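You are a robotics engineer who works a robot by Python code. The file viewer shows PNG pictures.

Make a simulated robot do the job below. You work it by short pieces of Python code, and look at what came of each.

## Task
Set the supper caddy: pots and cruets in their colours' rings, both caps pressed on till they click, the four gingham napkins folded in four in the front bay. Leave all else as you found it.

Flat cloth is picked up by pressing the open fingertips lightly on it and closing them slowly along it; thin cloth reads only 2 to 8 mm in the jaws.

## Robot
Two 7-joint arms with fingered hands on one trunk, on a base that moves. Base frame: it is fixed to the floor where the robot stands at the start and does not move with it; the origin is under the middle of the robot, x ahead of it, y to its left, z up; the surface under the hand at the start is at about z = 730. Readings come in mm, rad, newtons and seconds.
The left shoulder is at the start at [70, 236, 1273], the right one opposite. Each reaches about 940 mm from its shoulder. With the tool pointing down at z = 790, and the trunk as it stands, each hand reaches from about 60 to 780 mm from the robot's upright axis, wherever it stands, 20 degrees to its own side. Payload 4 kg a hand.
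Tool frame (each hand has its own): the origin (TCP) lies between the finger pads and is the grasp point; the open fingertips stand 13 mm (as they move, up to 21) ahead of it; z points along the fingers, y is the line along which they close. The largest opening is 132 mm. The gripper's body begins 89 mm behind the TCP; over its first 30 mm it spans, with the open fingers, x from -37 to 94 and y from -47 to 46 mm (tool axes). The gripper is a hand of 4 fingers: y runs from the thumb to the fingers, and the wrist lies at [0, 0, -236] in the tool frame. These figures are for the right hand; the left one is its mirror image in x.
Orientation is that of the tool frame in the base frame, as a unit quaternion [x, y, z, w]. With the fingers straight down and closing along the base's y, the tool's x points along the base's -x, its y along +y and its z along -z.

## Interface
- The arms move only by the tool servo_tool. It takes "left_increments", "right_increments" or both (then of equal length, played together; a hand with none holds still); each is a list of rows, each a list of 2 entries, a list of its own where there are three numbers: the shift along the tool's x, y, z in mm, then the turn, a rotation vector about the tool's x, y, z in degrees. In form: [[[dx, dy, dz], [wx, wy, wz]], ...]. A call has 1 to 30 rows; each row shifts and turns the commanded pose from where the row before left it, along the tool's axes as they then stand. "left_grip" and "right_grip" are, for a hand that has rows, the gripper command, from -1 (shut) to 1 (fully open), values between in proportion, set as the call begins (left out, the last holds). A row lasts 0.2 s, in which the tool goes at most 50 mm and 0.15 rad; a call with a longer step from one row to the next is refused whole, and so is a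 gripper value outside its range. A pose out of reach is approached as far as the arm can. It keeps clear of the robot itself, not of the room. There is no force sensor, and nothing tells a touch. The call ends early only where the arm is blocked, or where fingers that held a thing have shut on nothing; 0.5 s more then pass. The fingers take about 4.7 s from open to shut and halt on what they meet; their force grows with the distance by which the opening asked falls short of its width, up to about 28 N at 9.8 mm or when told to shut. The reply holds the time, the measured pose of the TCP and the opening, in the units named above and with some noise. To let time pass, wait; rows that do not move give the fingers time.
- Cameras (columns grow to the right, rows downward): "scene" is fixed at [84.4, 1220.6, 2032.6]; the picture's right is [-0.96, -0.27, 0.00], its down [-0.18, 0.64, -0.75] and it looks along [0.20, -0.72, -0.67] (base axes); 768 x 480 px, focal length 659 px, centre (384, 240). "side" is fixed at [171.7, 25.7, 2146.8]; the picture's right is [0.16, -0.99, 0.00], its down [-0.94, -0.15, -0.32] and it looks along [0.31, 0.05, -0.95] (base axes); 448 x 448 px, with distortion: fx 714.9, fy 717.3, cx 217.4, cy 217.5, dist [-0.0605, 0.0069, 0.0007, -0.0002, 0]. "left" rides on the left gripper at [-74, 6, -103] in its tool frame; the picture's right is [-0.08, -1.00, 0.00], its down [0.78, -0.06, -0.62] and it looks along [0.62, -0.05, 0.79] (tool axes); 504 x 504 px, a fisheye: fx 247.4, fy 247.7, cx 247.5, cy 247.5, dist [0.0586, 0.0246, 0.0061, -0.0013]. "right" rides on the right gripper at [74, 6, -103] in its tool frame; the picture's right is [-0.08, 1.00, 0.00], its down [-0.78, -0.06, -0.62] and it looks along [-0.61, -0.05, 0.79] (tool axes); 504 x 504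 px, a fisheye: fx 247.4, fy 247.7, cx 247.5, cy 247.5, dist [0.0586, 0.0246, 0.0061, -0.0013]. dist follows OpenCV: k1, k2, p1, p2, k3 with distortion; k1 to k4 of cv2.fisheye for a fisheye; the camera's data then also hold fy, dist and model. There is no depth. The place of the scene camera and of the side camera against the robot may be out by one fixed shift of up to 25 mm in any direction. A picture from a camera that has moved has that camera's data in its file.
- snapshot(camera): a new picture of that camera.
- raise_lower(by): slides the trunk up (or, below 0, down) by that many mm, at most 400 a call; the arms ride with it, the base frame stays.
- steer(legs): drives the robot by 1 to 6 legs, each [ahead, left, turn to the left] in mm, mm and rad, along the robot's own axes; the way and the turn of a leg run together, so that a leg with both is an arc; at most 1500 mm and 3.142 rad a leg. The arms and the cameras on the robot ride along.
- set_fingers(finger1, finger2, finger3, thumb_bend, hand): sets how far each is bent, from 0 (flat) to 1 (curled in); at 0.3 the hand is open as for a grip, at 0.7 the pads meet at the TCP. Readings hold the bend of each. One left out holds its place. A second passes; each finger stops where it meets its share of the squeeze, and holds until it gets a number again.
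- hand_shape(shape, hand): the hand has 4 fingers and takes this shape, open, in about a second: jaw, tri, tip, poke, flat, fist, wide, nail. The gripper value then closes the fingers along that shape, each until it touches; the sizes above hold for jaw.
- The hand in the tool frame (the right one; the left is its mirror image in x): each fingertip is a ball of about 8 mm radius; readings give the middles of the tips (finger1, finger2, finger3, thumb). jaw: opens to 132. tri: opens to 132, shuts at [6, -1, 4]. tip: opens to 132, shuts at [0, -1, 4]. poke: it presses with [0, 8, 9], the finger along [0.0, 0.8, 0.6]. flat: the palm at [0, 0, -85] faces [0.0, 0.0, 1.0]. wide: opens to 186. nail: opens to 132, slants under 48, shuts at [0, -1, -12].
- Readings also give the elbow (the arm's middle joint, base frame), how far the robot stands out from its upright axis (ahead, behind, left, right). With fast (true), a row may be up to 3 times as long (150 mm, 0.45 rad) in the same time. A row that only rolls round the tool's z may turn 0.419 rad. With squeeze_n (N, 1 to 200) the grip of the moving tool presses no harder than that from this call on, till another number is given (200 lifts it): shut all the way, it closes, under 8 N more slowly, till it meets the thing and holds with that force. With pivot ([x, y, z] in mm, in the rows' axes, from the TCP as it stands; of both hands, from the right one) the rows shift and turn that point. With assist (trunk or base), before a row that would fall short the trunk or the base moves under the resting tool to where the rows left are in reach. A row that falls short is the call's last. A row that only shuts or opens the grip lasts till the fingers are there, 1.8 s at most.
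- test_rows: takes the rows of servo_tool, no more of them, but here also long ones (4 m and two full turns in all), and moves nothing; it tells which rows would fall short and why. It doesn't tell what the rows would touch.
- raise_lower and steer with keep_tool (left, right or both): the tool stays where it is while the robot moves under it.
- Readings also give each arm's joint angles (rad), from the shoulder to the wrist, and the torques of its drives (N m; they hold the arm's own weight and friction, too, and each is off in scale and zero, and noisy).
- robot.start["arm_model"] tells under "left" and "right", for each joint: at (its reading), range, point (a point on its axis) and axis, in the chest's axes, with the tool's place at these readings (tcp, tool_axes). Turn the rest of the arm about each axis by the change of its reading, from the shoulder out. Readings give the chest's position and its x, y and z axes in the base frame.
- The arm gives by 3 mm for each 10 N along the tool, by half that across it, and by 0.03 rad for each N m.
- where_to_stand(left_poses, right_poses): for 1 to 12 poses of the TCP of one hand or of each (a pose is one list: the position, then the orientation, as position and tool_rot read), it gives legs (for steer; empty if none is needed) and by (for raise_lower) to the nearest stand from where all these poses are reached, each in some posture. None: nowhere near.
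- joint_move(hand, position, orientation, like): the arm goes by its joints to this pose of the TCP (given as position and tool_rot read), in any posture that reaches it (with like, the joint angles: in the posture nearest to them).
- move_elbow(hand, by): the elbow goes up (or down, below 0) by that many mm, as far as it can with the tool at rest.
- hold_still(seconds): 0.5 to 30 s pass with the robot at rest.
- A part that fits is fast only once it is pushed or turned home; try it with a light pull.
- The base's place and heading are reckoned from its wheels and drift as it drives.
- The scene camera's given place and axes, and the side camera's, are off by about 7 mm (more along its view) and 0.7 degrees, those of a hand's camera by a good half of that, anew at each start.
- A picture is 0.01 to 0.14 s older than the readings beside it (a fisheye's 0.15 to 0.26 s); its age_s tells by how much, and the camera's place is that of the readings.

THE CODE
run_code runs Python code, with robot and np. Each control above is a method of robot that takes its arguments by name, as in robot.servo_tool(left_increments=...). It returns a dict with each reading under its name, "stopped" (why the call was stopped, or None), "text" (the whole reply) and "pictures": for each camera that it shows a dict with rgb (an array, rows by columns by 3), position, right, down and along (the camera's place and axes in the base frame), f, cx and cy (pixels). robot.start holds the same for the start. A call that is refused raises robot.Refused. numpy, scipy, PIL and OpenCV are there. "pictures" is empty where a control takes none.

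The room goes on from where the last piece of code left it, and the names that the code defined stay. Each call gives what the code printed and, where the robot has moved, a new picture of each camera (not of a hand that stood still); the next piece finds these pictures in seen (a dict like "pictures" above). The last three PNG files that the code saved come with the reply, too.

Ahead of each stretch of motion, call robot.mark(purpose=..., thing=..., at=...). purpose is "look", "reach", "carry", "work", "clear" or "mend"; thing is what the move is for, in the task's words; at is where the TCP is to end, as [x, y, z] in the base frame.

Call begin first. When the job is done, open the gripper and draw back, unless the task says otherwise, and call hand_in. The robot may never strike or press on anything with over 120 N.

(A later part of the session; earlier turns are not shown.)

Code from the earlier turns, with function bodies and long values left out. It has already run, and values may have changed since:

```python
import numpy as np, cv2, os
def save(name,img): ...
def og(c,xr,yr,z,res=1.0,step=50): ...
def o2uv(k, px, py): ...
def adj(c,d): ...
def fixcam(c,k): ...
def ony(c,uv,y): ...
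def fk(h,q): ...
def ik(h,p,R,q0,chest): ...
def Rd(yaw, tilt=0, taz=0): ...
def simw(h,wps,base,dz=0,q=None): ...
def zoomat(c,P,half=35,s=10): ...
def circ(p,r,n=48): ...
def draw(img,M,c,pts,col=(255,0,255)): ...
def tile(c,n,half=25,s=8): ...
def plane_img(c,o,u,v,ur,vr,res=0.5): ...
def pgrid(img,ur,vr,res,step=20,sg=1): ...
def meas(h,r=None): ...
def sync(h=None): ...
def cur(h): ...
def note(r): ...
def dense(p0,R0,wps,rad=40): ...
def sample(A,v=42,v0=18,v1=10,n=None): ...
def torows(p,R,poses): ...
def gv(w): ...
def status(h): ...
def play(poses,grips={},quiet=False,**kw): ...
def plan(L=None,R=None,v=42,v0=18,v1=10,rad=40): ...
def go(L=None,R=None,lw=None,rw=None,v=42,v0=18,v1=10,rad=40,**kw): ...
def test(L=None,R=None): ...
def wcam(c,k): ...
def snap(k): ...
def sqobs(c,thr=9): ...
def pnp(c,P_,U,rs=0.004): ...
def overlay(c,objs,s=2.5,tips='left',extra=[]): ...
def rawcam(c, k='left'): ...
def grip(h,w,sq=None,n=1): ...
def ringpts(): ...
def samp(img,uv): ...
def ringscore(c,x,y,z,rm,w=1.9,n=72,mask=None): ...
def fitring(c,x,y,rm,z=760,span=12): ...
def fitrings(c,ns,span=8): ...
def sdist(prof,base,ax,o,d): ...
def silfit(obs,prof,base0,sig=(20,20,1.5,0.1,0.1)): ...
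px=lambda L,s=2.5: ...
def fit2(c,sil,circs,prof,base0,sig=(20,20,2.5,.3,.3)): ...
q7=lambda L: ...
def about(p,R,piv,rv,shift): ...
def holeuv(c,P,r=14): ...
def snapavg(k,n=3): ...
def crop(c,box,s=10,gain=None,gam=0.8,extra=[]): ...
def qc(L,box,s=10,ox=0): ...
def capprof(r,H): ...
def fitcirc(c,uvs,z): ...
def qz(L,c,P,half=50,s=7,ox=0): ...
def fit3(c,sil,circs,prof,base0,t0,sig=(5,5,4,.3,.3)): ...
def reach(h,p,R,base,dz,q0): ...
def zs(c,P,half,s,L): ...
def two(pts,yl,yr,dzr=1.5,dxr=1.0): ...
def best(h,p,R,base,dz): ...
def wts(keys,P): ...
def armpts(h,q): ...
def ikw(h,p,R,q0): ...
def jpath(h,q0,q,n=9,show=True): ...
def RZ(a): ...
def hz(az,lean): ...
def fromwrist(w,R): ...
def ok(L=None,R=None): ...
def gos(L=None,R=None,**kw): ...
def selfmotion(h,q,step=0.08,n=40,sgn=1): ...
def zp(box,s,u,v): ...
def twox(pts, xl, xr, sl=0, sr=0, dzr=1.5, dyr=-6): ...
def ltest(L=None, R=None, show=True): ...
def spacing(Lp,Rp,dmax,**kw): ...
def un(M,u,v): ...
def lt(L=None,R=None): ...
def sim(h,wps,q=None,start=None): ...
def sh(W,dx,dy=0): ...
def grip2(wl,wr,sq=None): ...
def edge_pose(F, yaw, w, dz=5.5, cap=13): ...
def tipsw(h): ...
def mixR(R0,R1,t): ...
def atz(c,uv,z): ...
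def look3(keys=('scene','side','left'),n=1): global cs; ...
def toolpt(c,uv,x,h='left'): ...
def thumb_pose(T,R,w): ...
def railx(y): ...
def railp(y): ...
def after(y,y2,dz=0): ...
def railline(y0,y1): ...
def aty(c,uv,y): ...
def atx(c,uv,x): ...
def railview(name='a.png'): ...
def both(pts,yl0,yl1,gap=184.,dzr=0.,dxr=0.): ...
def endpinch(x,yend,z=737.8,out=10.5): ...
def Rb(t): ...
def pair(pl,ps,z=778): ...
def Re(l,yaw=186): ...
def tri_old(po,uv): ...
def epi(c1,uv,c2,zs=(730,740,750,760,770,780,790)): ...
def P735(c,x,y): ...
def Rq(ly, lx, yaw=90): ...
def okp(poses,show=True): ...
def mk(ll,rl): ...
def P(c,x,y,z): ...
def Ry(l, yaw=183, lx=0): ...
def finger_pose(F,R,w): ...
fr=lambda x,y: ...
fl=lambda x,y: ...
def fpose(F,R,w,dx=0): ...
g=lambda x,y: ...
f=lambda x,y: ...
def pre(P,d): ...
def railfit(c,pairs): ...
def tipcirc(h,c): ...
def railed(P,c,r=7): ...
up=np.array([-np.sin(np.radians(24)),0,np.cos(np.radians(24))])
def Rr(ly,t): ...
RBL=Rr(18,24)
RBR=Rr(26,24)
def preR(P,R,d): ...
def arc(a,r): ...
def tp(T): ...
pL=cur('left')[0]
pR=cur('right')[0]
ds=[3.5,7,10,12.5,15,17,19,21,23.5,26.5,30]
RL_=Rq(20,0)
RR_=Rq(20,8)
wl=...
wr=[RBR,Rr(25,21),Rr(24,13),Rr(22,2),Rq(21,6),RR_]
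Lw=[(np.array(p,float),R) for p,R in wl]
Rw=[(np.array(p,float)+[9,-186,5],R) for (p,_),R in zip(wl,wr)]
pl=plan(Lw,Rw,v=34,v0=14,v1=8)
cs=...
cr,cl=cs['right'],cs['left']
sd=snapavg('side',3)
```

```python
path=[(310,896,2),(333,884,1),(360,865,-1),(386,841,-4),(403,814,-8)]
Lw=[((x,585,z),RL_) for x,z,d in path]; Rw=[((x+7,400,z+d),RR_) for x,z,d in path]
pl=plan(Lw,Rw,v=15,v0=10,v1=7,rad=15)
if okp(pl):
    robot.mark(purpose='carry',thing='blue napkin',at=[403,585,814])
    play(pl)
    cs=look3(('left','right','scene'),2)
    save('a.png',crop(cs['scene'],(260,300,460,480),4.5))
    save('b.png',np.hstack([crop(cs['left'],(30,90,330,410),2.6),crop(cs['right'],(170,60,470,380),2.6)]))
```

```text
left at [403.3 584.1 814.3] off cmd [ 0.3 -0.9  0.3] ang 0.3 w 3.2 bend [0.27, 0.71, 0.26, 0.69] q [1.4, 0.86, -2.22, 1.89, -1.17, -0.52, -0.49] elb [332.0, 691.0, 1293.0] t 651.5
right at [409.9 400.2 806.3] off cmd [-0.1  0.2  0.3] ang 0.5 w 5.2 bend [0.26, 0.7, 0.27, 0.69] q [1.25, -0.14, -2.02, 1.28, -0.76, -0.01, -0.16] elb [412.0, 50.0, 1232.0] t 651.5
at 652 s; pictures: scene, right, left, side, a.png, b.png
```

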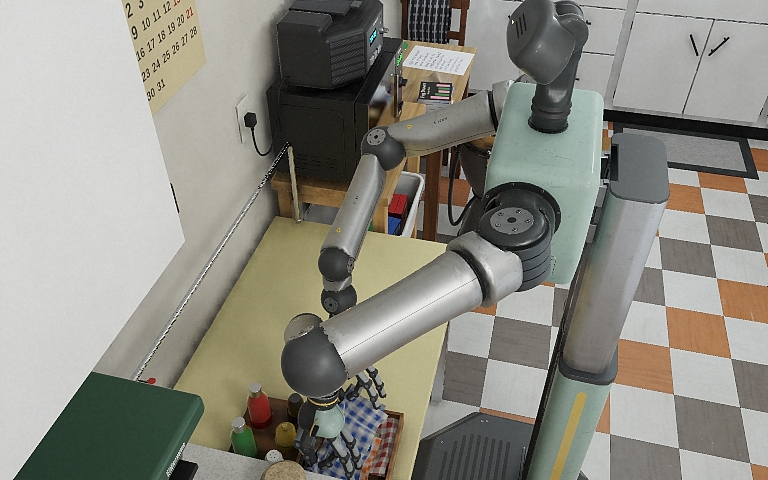

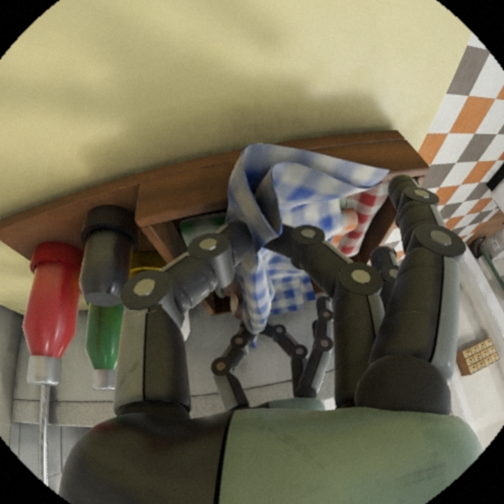

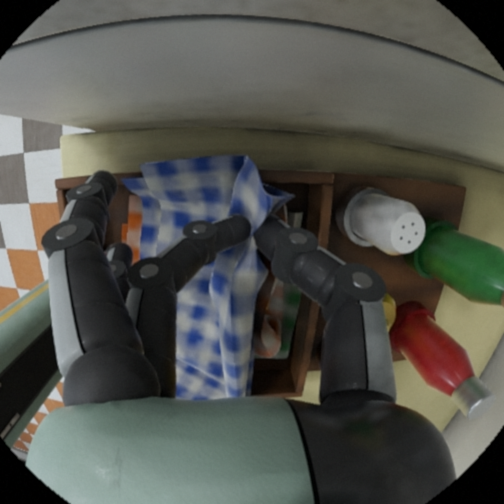

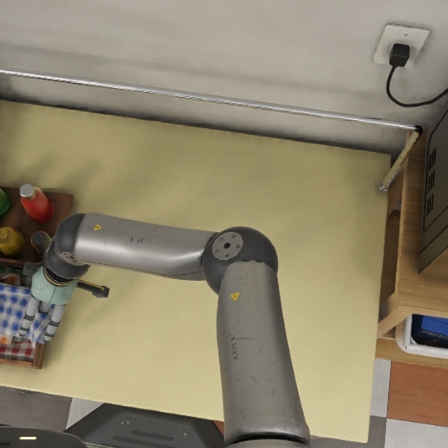

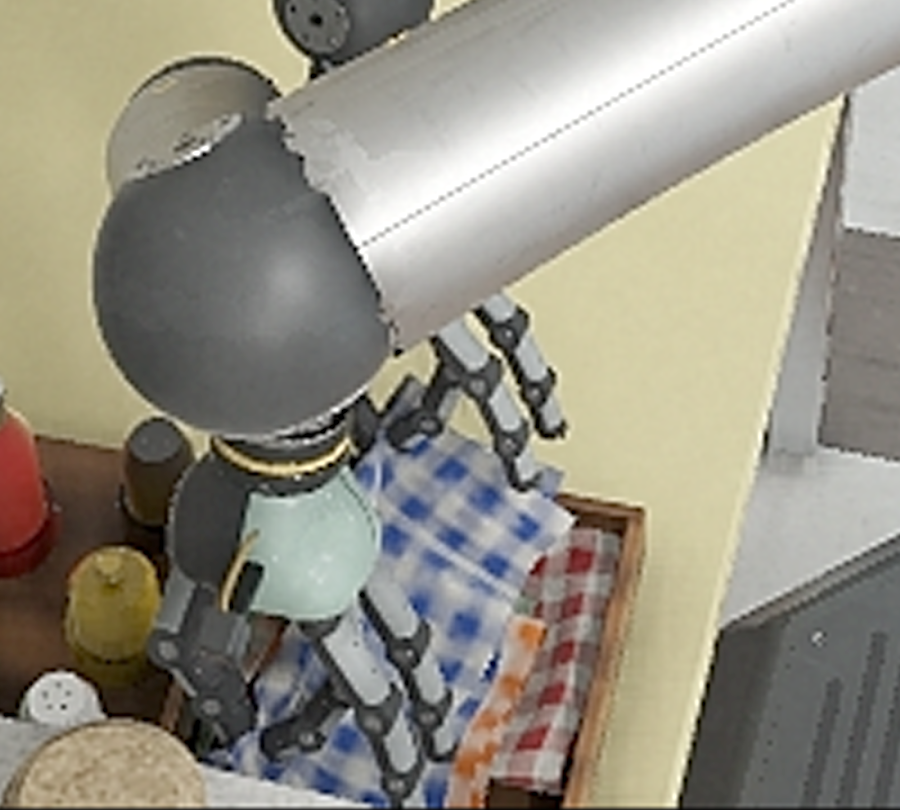

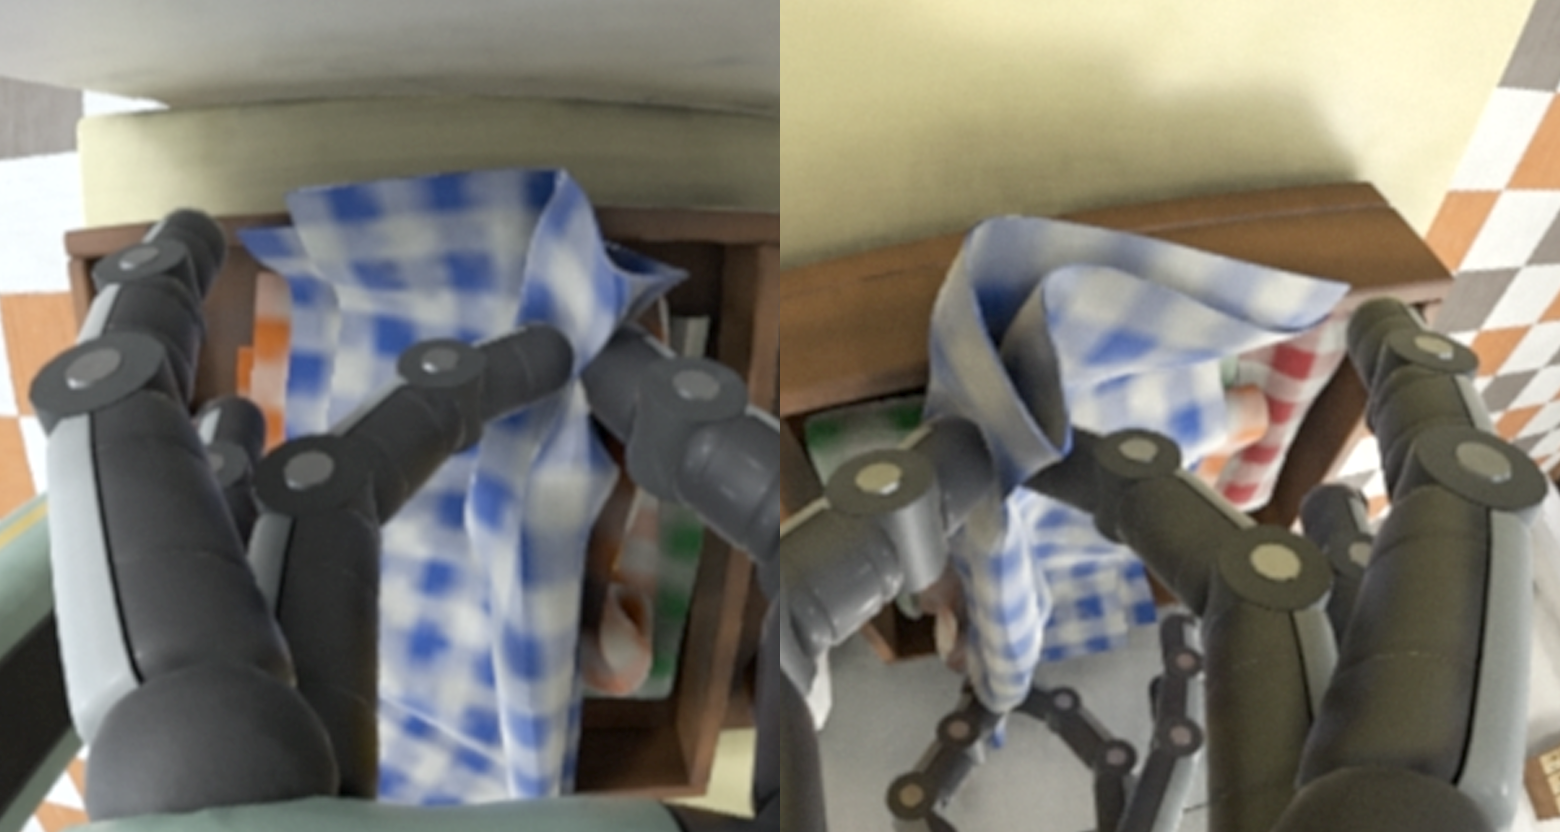

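```python
cr,cl=cs['right'],cs['left']; sd=snapavg('side',3)
P=lambda x,y:(170+(x-780)/2.6,60+y/2.6)
for nm,uv in [('bot corner',P(1348,285)),('bot mid',P(1180,243)),('bot far',P(1020,217)),('top corner',P(1290,330)),('top mid',P(1160,285)),('top far',P(1080,266))]:
    print(nm,[atz(cr,uv,z).round().tolist() for z in (772,782,792)])
print('wall top',atz(cr,P(1450,275),777).round(),atz(cr,P(790,388),777).round())
save('a.png',og(sd,(260,480),(350,480),775,0.25,10))
```

```text
bot corner [[309.0, 396.0, 772.0], [319.0, 387.0, 782.0], [329.0, 377.0, 792.0]]
bot mid [[360.0, 379.0, 772.0], [365.0, 372.0, 782.0], [371.0, 364.0, 792.0]]
bot far [[395.0, 369.0, 772.0], [397.0, 362.0, 782.0], [399.0, 355.0, 792.0]]
top corner [[321.0, 411.0, 772.0], [330.0, 400.0, 782.0], [339.0, 389.0, 792.0]]
top mid [[363.0, 391.0, 772.0], [368.0, 382.0, 782.0], [373.0, 373.0, 792.0]]
top far [[382.0, 383.0, 772.0], [385.0, 375.0, 782.0], [389.0, 367.0, 792.0]]
wall top [281. 390. 777.] [449. 402. 777.]
at 652 s; pictures: a.png
```

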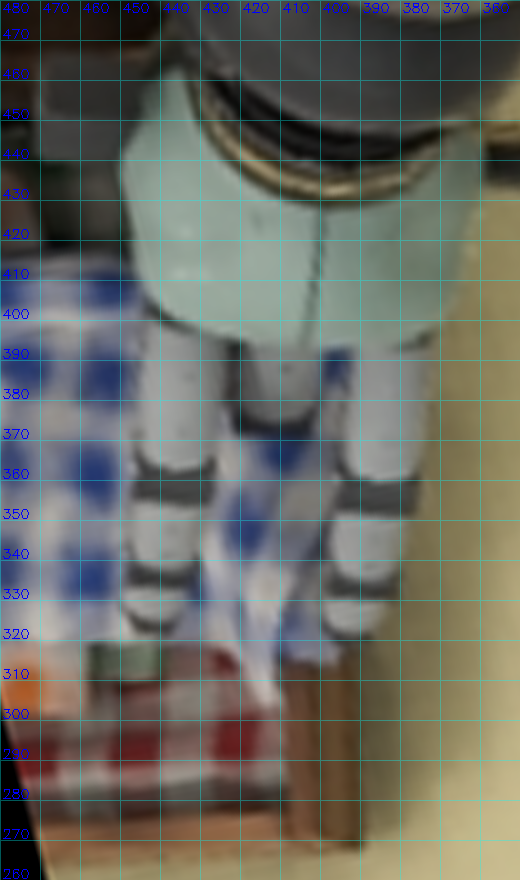

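```python
pL=cur('left')[0]; pR=cur('right')[0]
play({'left':[(pL+[1,-3,0],RL_),(pL+[2,-6,-1],RL_),(pL+[2,-8,-2],RL_)],'right':[(pR+[1,-3,0],RR_),(pR+[2,-7,-1],RR_),(pR+[3,-10,-2],RR_)]})
robot.mark(purpose='clear',thing='blue napkin',at=[395,470,925])
grip2(14,14)
pL=cur('left')[0]; pR=cur('right')[0]
Lw=[(pL+[2,-5,18],RL_),(pL+[0,-25,70],RL_),((395,470,925),Rq(15,0))]
Rw=[(pR+[2,-2,18],RR_),(pR+[4,-35,70],RR_),((470,225,935),Rq(10,0))]
pl=plan(Lw,Rw,v=28,v0=8,v1=18,rad=20)
if okp(pl):
    play(pl)
    cs=look3(('left','right','scene','side'),3)
    save('a.png',crop(cs['scene'],(280,370,420,480),6.5))
    save('b.png',og(cs['left'],(250,480),(350,640),782,0.3,20))
    save('c.png',og(cs['side'],(260,480),(350,480),770,0.25,10))
```

```text
left at [404.9 576.1 812.5] off cmd [-0.1 -0.9  0.5] ang 0.4 w 3.2 bend [0.27, 0.71, 0.26, 0.69] q [1.4, 0.84, -2.21, 1.89, -1.18, -0.52, -0.48] elb [338.0, 685.0, 1290.0] t 652.4
right at [413.  390.6 804.3] off cmd [0.  0.6 0.3] ang 0.4 w 5.2 bend [0.26, 0.7, 0.27, 0.69] q [1.25, -0.12, -2.03, 1.3, -0.76, -0.01, -0.17] elb [414.0, 42.0, 1232.0] t 652.4
w 15.6 14.4 [0.01, 0.66, 0.0, 0.65] [0.01, 0.65, 0.01, 0.65] None 653.7
left at [394.8 469.9 925.8] off cmd [-0.2 -0.1  0.8] ang 0.2 w 15.6 bend [0.01, 0.66, 0.0, 0.65] q [1.74, 0.65, -2.24, 2.22, -1.3, -0.24, -0.04] elb [385.0, 634.0, 1377.0] t 656.6
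right at [469.4 225.7 935.2] off cmd [-0.6  0.7  0.2] ang 0.3 w 14.4 bend [0.02, 0.65, 0.01, 0.65] q [1.63, 0.24, -1.98, 1.83, -1.0, -0.04, -0.02] elb [438.0, -83.0, 1355.0] t 656.6
at 657 s; pictures: scene, right, left, side, a.png, b.png, c.png
```

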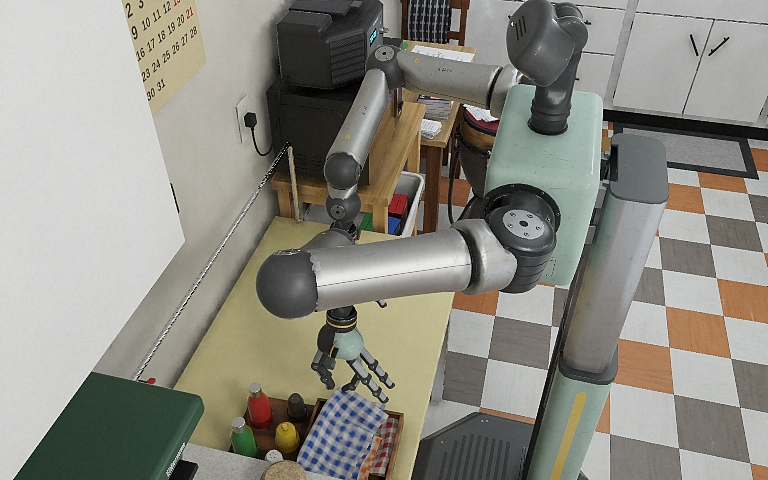

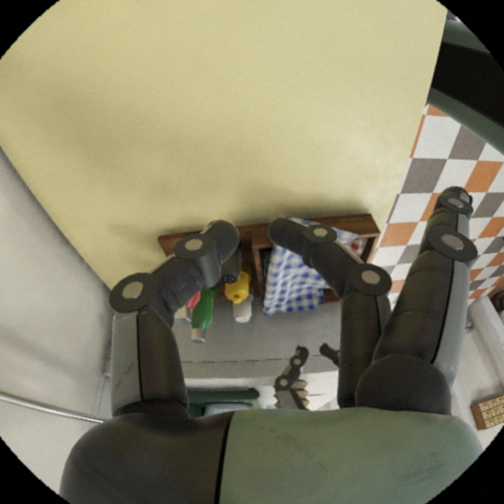

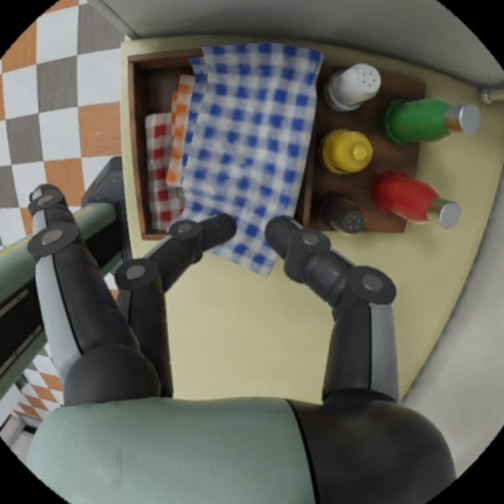

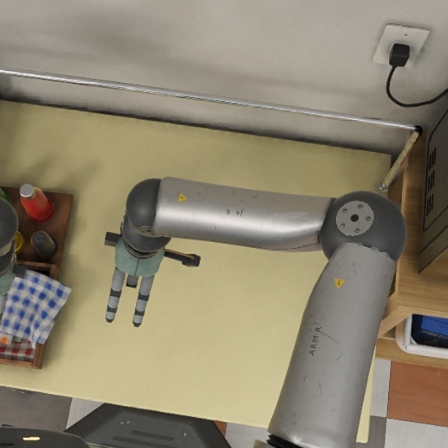

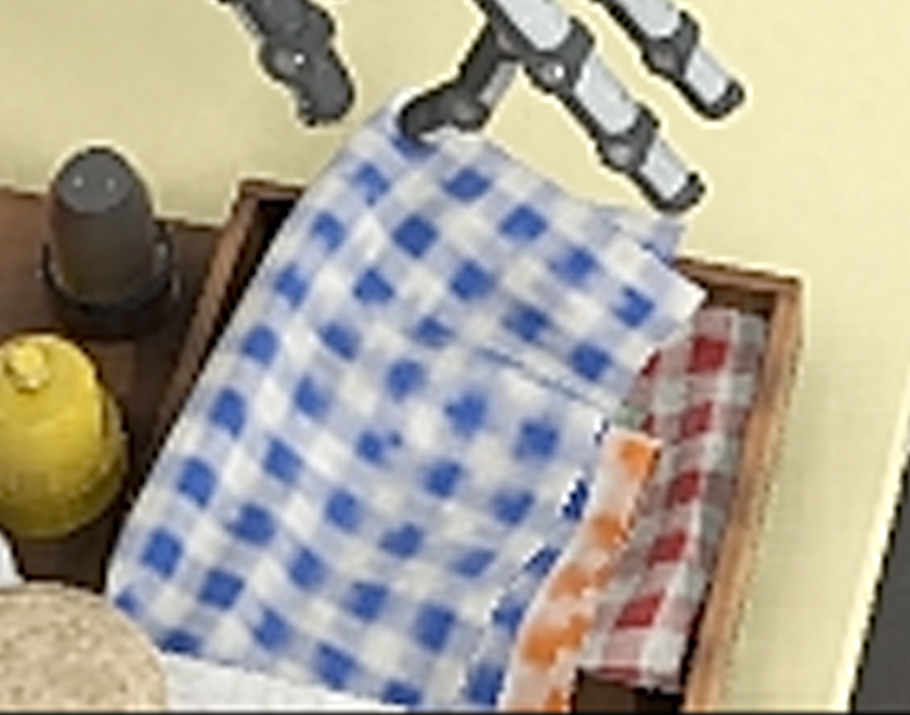

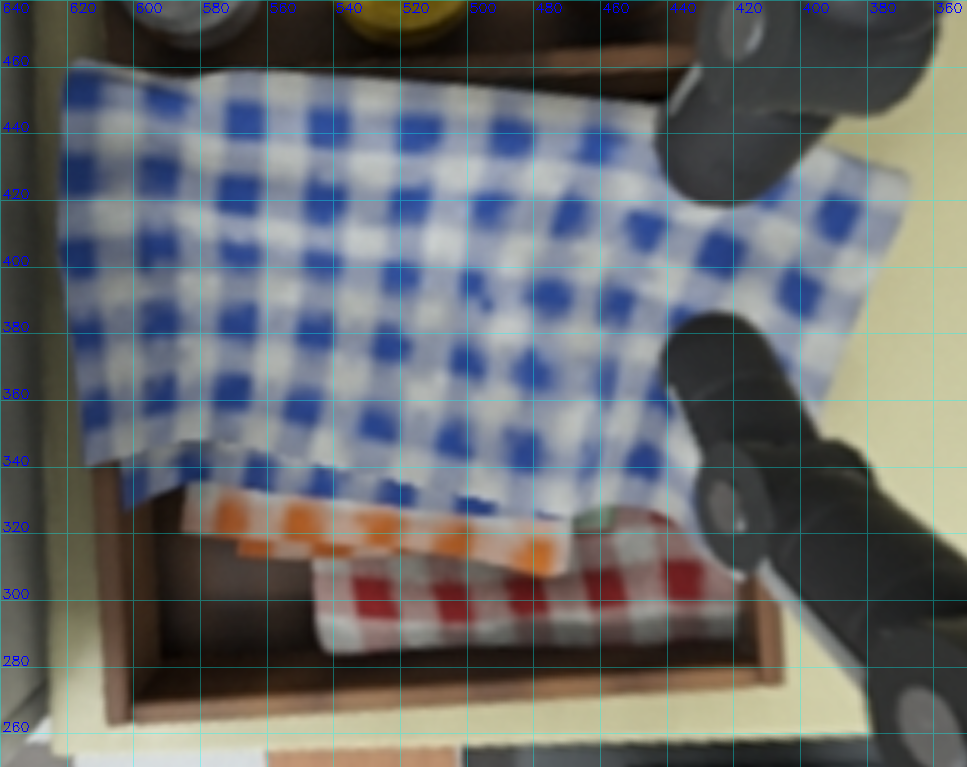

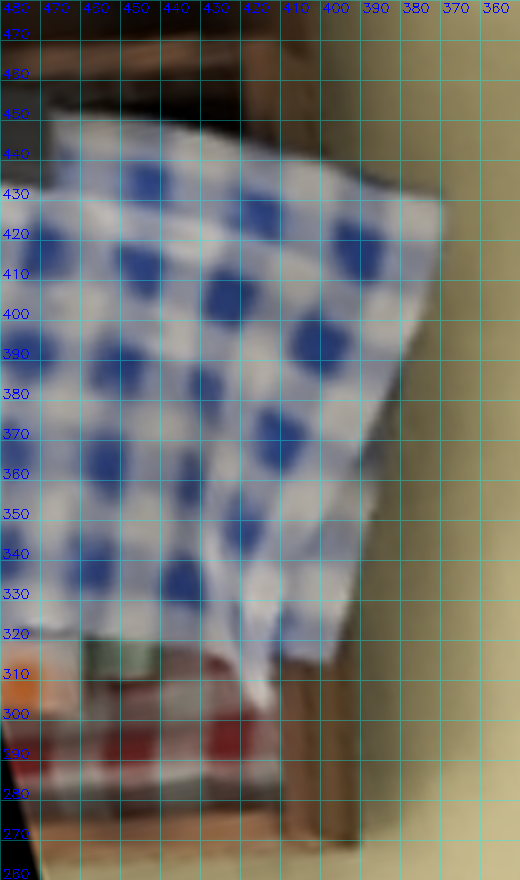

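```python
R43=Ry(43,181)
Lw=[((394,410,890),mixR(Rq(15,0),R43,0.6)),(fpose((388,344,802),R43,70)[0],R43),fpose((388,352,753),R43,70)]
Rw=[((540,115,985),Rq(4,-5)),((575,10,1005),Rd(90,10,0))]
pl=plan(Lw,Rw,v=36,v0=14,v1=10,rad=30)
n=len(pl['left']); pr=plan(None,Rw,v=40,v0=20,v1=12)['right']; pl['right']=pr+[pr[-1]]*(n-len(pr)) if len(pr)<=n else pl['right']
if okp(pl):
    robot.mark(purpose='reach',thing='blue napkin',at=Lw[-1][0].round().tolist())
    note(robot.hand_shape(shape='jaw',hand='left'))
    play(pl,{'left':gv(70)})
    tipsw('left')
    cs=look3(('left','side','scene'),3)
    save('a.png',crop(cs['left'],(120,70,380,330),4))
```

```text
left at [388.6 379.6 786.4] off cmd [ 0.6 -0.5  0.4] ang 0.3 w 69.6 bend [0.49, 0.49, 0.49, 0.49] q [1.33, -0.26, -2.55, 1.41, -1.37, 0.07, 1.77] elb [410.0, 339.0, 1244.0] t 662.3
right at [ 575.4   10.8 1004.6] off cmd [ 0.4  0.8 -0.4] ang 0.3 w 14.4 bend [0.02, 0.65, 0.01, 0.65] q [1.87, 0.63, -2.09, 1.87, -1.11, -0.04, -0.36] elb [383.0, -209.0, 1420.0] t 662.3
tool [-0.5 42.6  4.5] [  0.2 -44.4   3.5] world F [388.1 351.6 754. ] T [388.5 414.4 814.2]
at 662 s; pictures: scene, right, left, side, a.png
```

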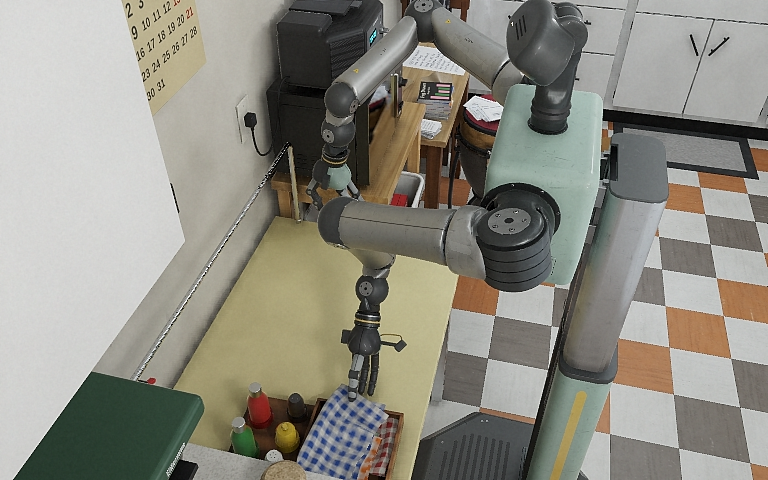

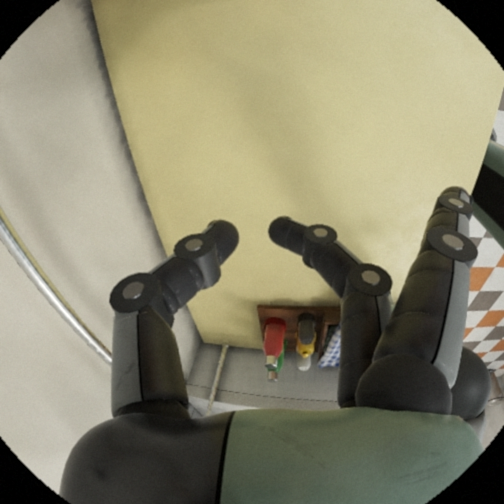

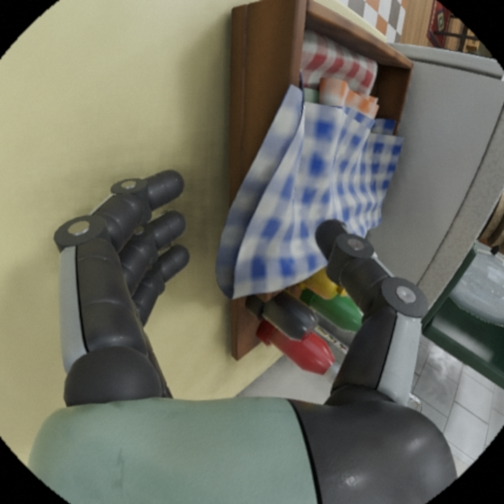

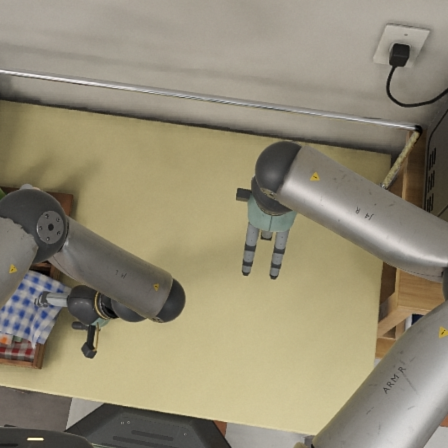

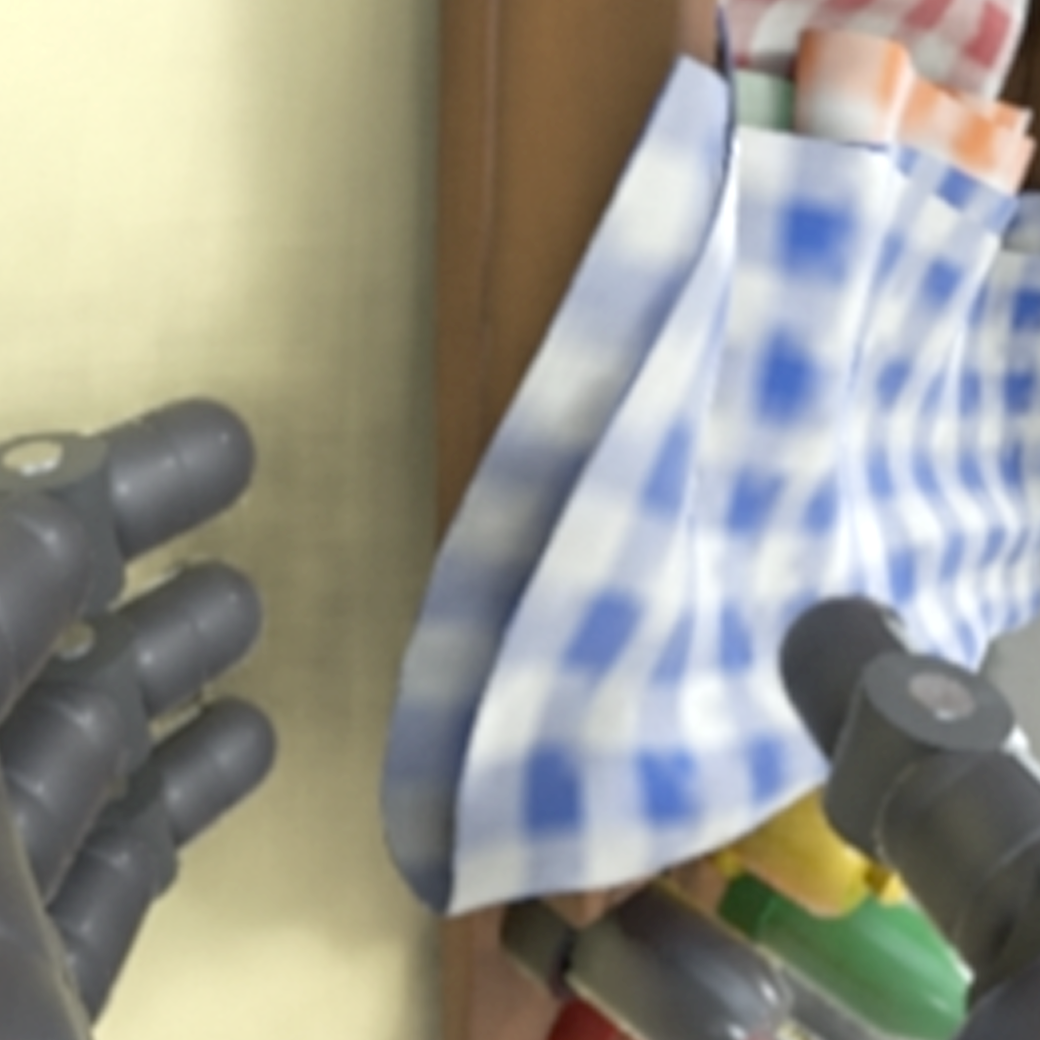

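```python
cl=cs['left']
print('wall foot',atz(cl,(230,150),727).round(),'wall top',atz(cl,(293,75),777).round(),'edge',atx(cl,(222,225),388).round(),atx(cl,(243,230),385).round())
Fs=[(388,361,746),(388,373,743),(388,386,743),(388,396,744),(388,400,749),(388,400,757),(388,400,763),(388,400,767)]
pl={'left':[fpose(F,R43,70) for F in Fs]}
if okp(pl):
    robot.mark(purpose='reach',thing='blue napkin',at=pl['left'][-1][0].round().tolist())
    play(pl)
    tipsw('left')
    cs=look3(('left',),3)
    save('a.png',crop(cs['left'],(120,60,380,330),4))
```

```text
wall foot [363. 416. 727.] wall top [312. 411. 777.] edge [388. 374. 772.] [385. 376. 786.]
left at [388.  427.4 800.9] off cmd [-0.  -0.7  0.9] ang 0.3 w 70.0 bend [0.49, 0.49, 0.49, 0.49] q [1.38, -0.12, -2.53, 1.56, -1.37, -0.02, 1.79] elb [425.0, 383.0, 1258.0] t 664.3
tool [-0.5 42.6  4.5] [  0.2 -44.4   3.5] world F [387.5 399.4 768.5] T [387.9 462.2 828.7]
at 664 s; pictures: scene, left, side, a.png
```

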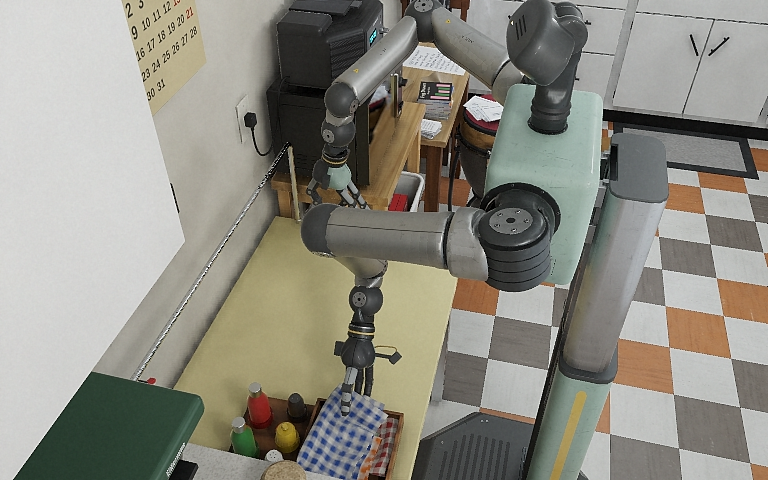

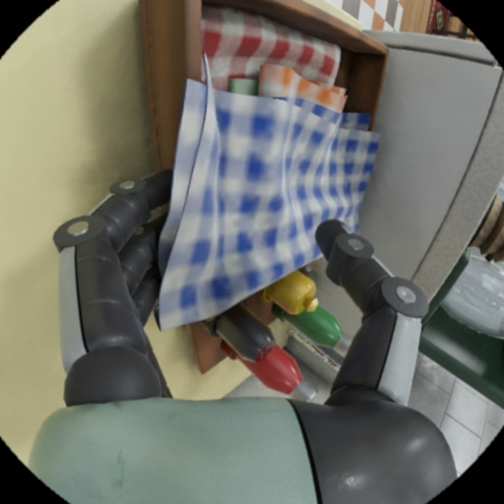

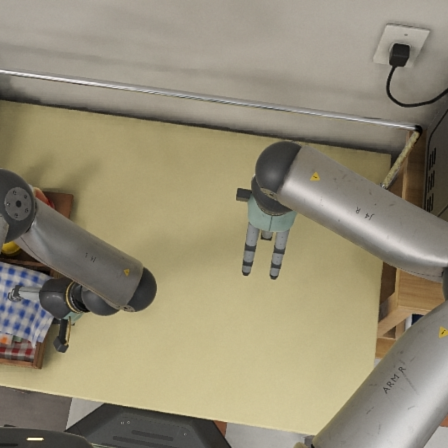

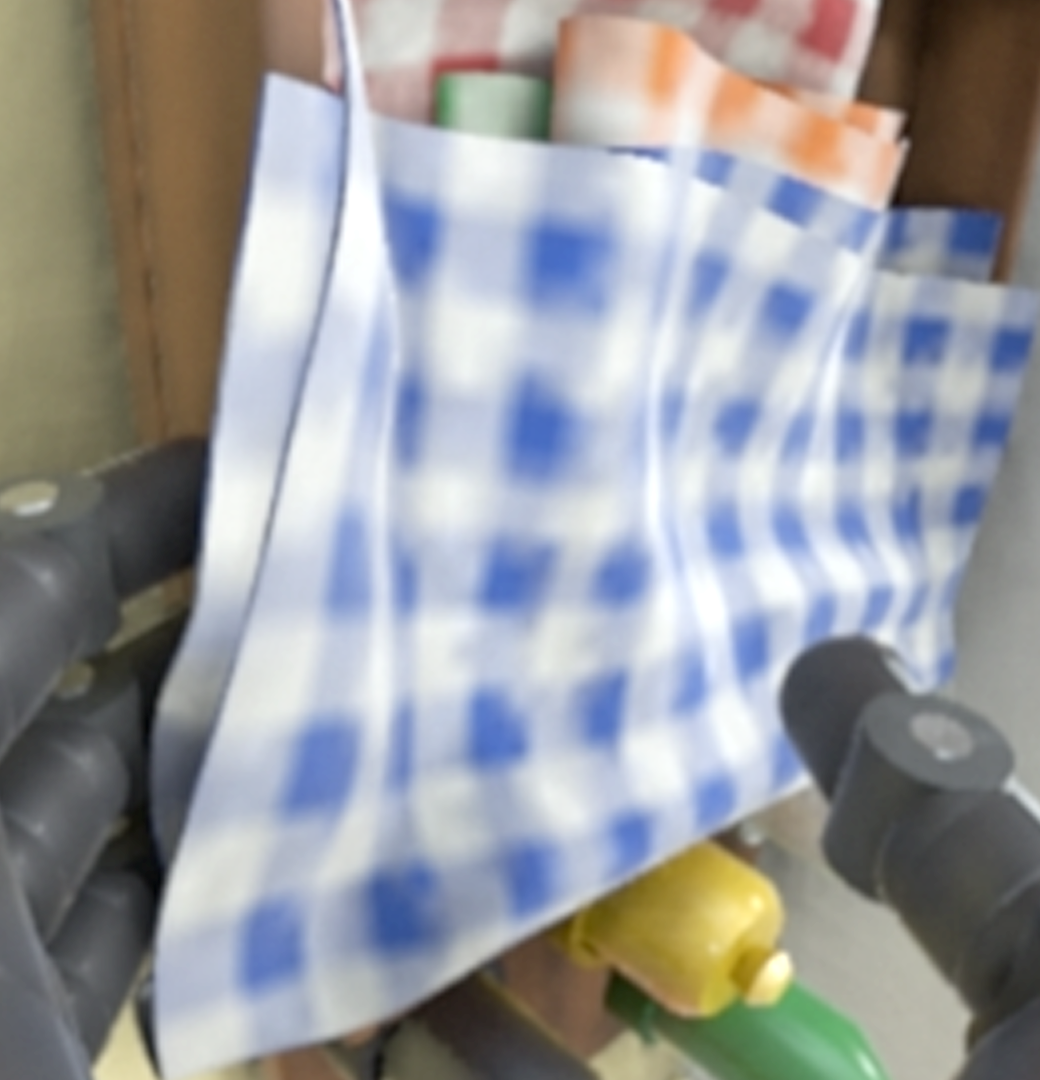

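```python
ws=np.linspace(70,13,11)[1:]; ts=np.linspace(0,1,11)[1:]
pl={'left':[fpose((388,400-3*t,767+12*min(1,t*1.4)),R43,w) for w,t in zip(ws,ts)]}
if okp(pl):
    play(pl,{'left':gv(13)},squeeze_n=16)
    c1=snapavg('left',2)
    r=note(robot.set_fingers(finger1=.68,finger2=.79,finger3=.68,thumb_bend=.79,hand='left'))
    status('left'); tipsw('left')
    cs=look3(('left',),3)
    save('a.png',np.hstack([crop(c1,(160,60,340,330),3.8),crop(cs['left'],(160,60,340,330),3.8)]))
```

```text
left at [388.2 403.7 792.5] off cmd [ 0.1 -0.5 -0. ] ang 0.4 w 13.6 bend [0.66, 0.67, 0.67, 0.67] q [1.34, -0.18, -2.52, 1.48, -1.39, 0.01, 1.77] elb [418.0, 364.0, 1248.0] t 666.8
left at [388.4 403.9 792.6] off cmd [ 0.3 -0.3  0.1] ang 0.3 w 13.2 bend [0.68, 0.67, 0.68, 0.72] q [1.35, -0.18, -2.52, 1.48, -1.39, 0.01, 1.77] elb [418.0, 364.0, 1248.0] t 668.2
tool [-0.3 12.8  4.9] [-0.3 -3.4 -0.6] world F [387.9 397.9 780.3] T [388.1 406.  795.4]
at 668 s; pictures: scene, left, side, a.png
```

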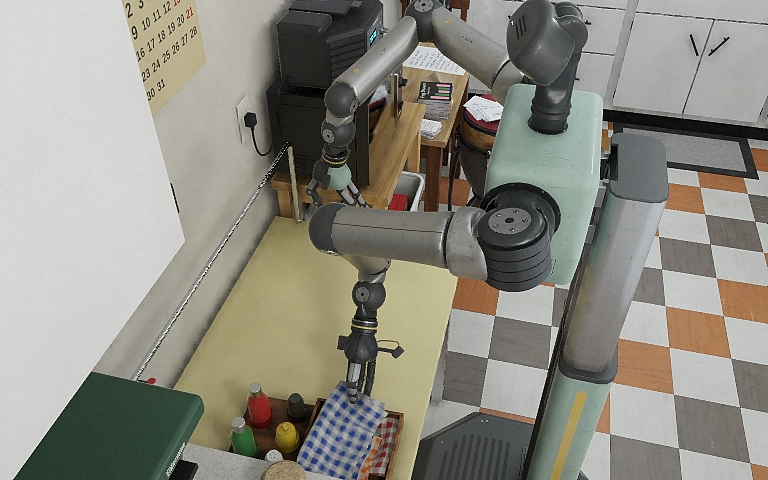

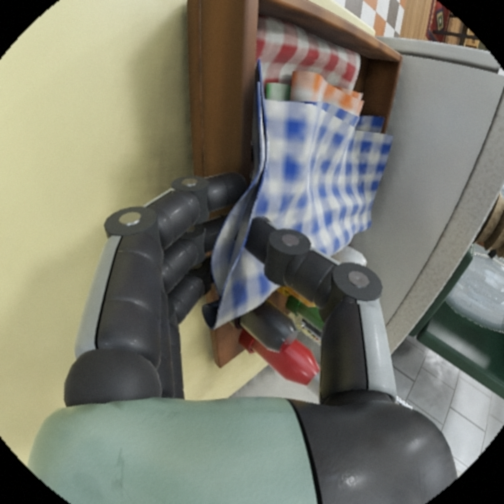

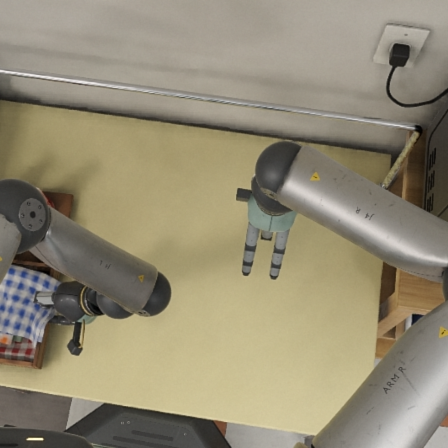

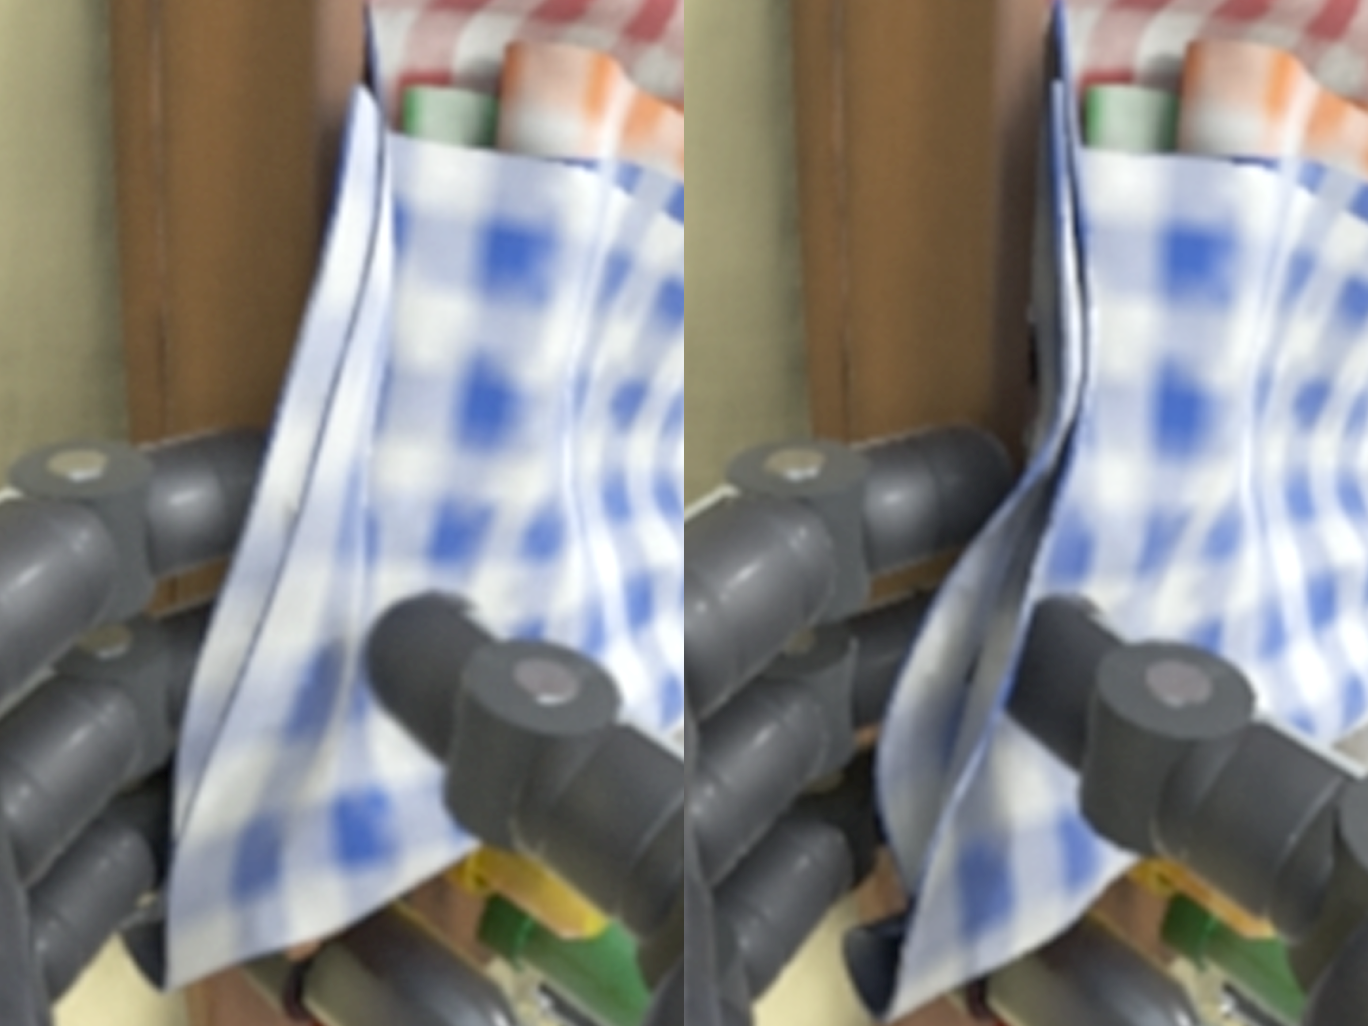

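```python
Lw=[((387,392,808),R43),((384,372,834),R43)]
pl=plan(Lw,None,v=10,v0=7,v1=6,rad=10)
if okp(pl):
    robot.mark(purpose='work',thing='blue napkin',at=[384,372,834])
    play(pl); tipsw('left')
    cs=look3(('left','scene','side'),3)
    save('a.png',crop(cs['left'],(190,60,400,330),4))
    save('b.png',crop(cs['scene'],(280,370,420,480),6.5))
    save('c.png',og(cs['left'],(250,500),(380,640),785,0.3,20))
```

```text
left at [384.9 371.4 834.7] off cmd [ 0.9 -0.6  0.7] ang 0.3 w 12.8 bend [0.68, 0.67, 0.68, 0.72] q [1.45, -0.25, -2.48, 1.57, -1.4, 0.12, 1.84] elb [420.0, 339.0, 1285.0] t 669.9
tool [-0.4 13.5  4.4] [-0.3 -3.4 -0.6] world F [384.4 364.6 822.3] T [384.6 373.5 837.5]
at 670 s; pictures: scene, left, side, a.png, b.png, c.png
```

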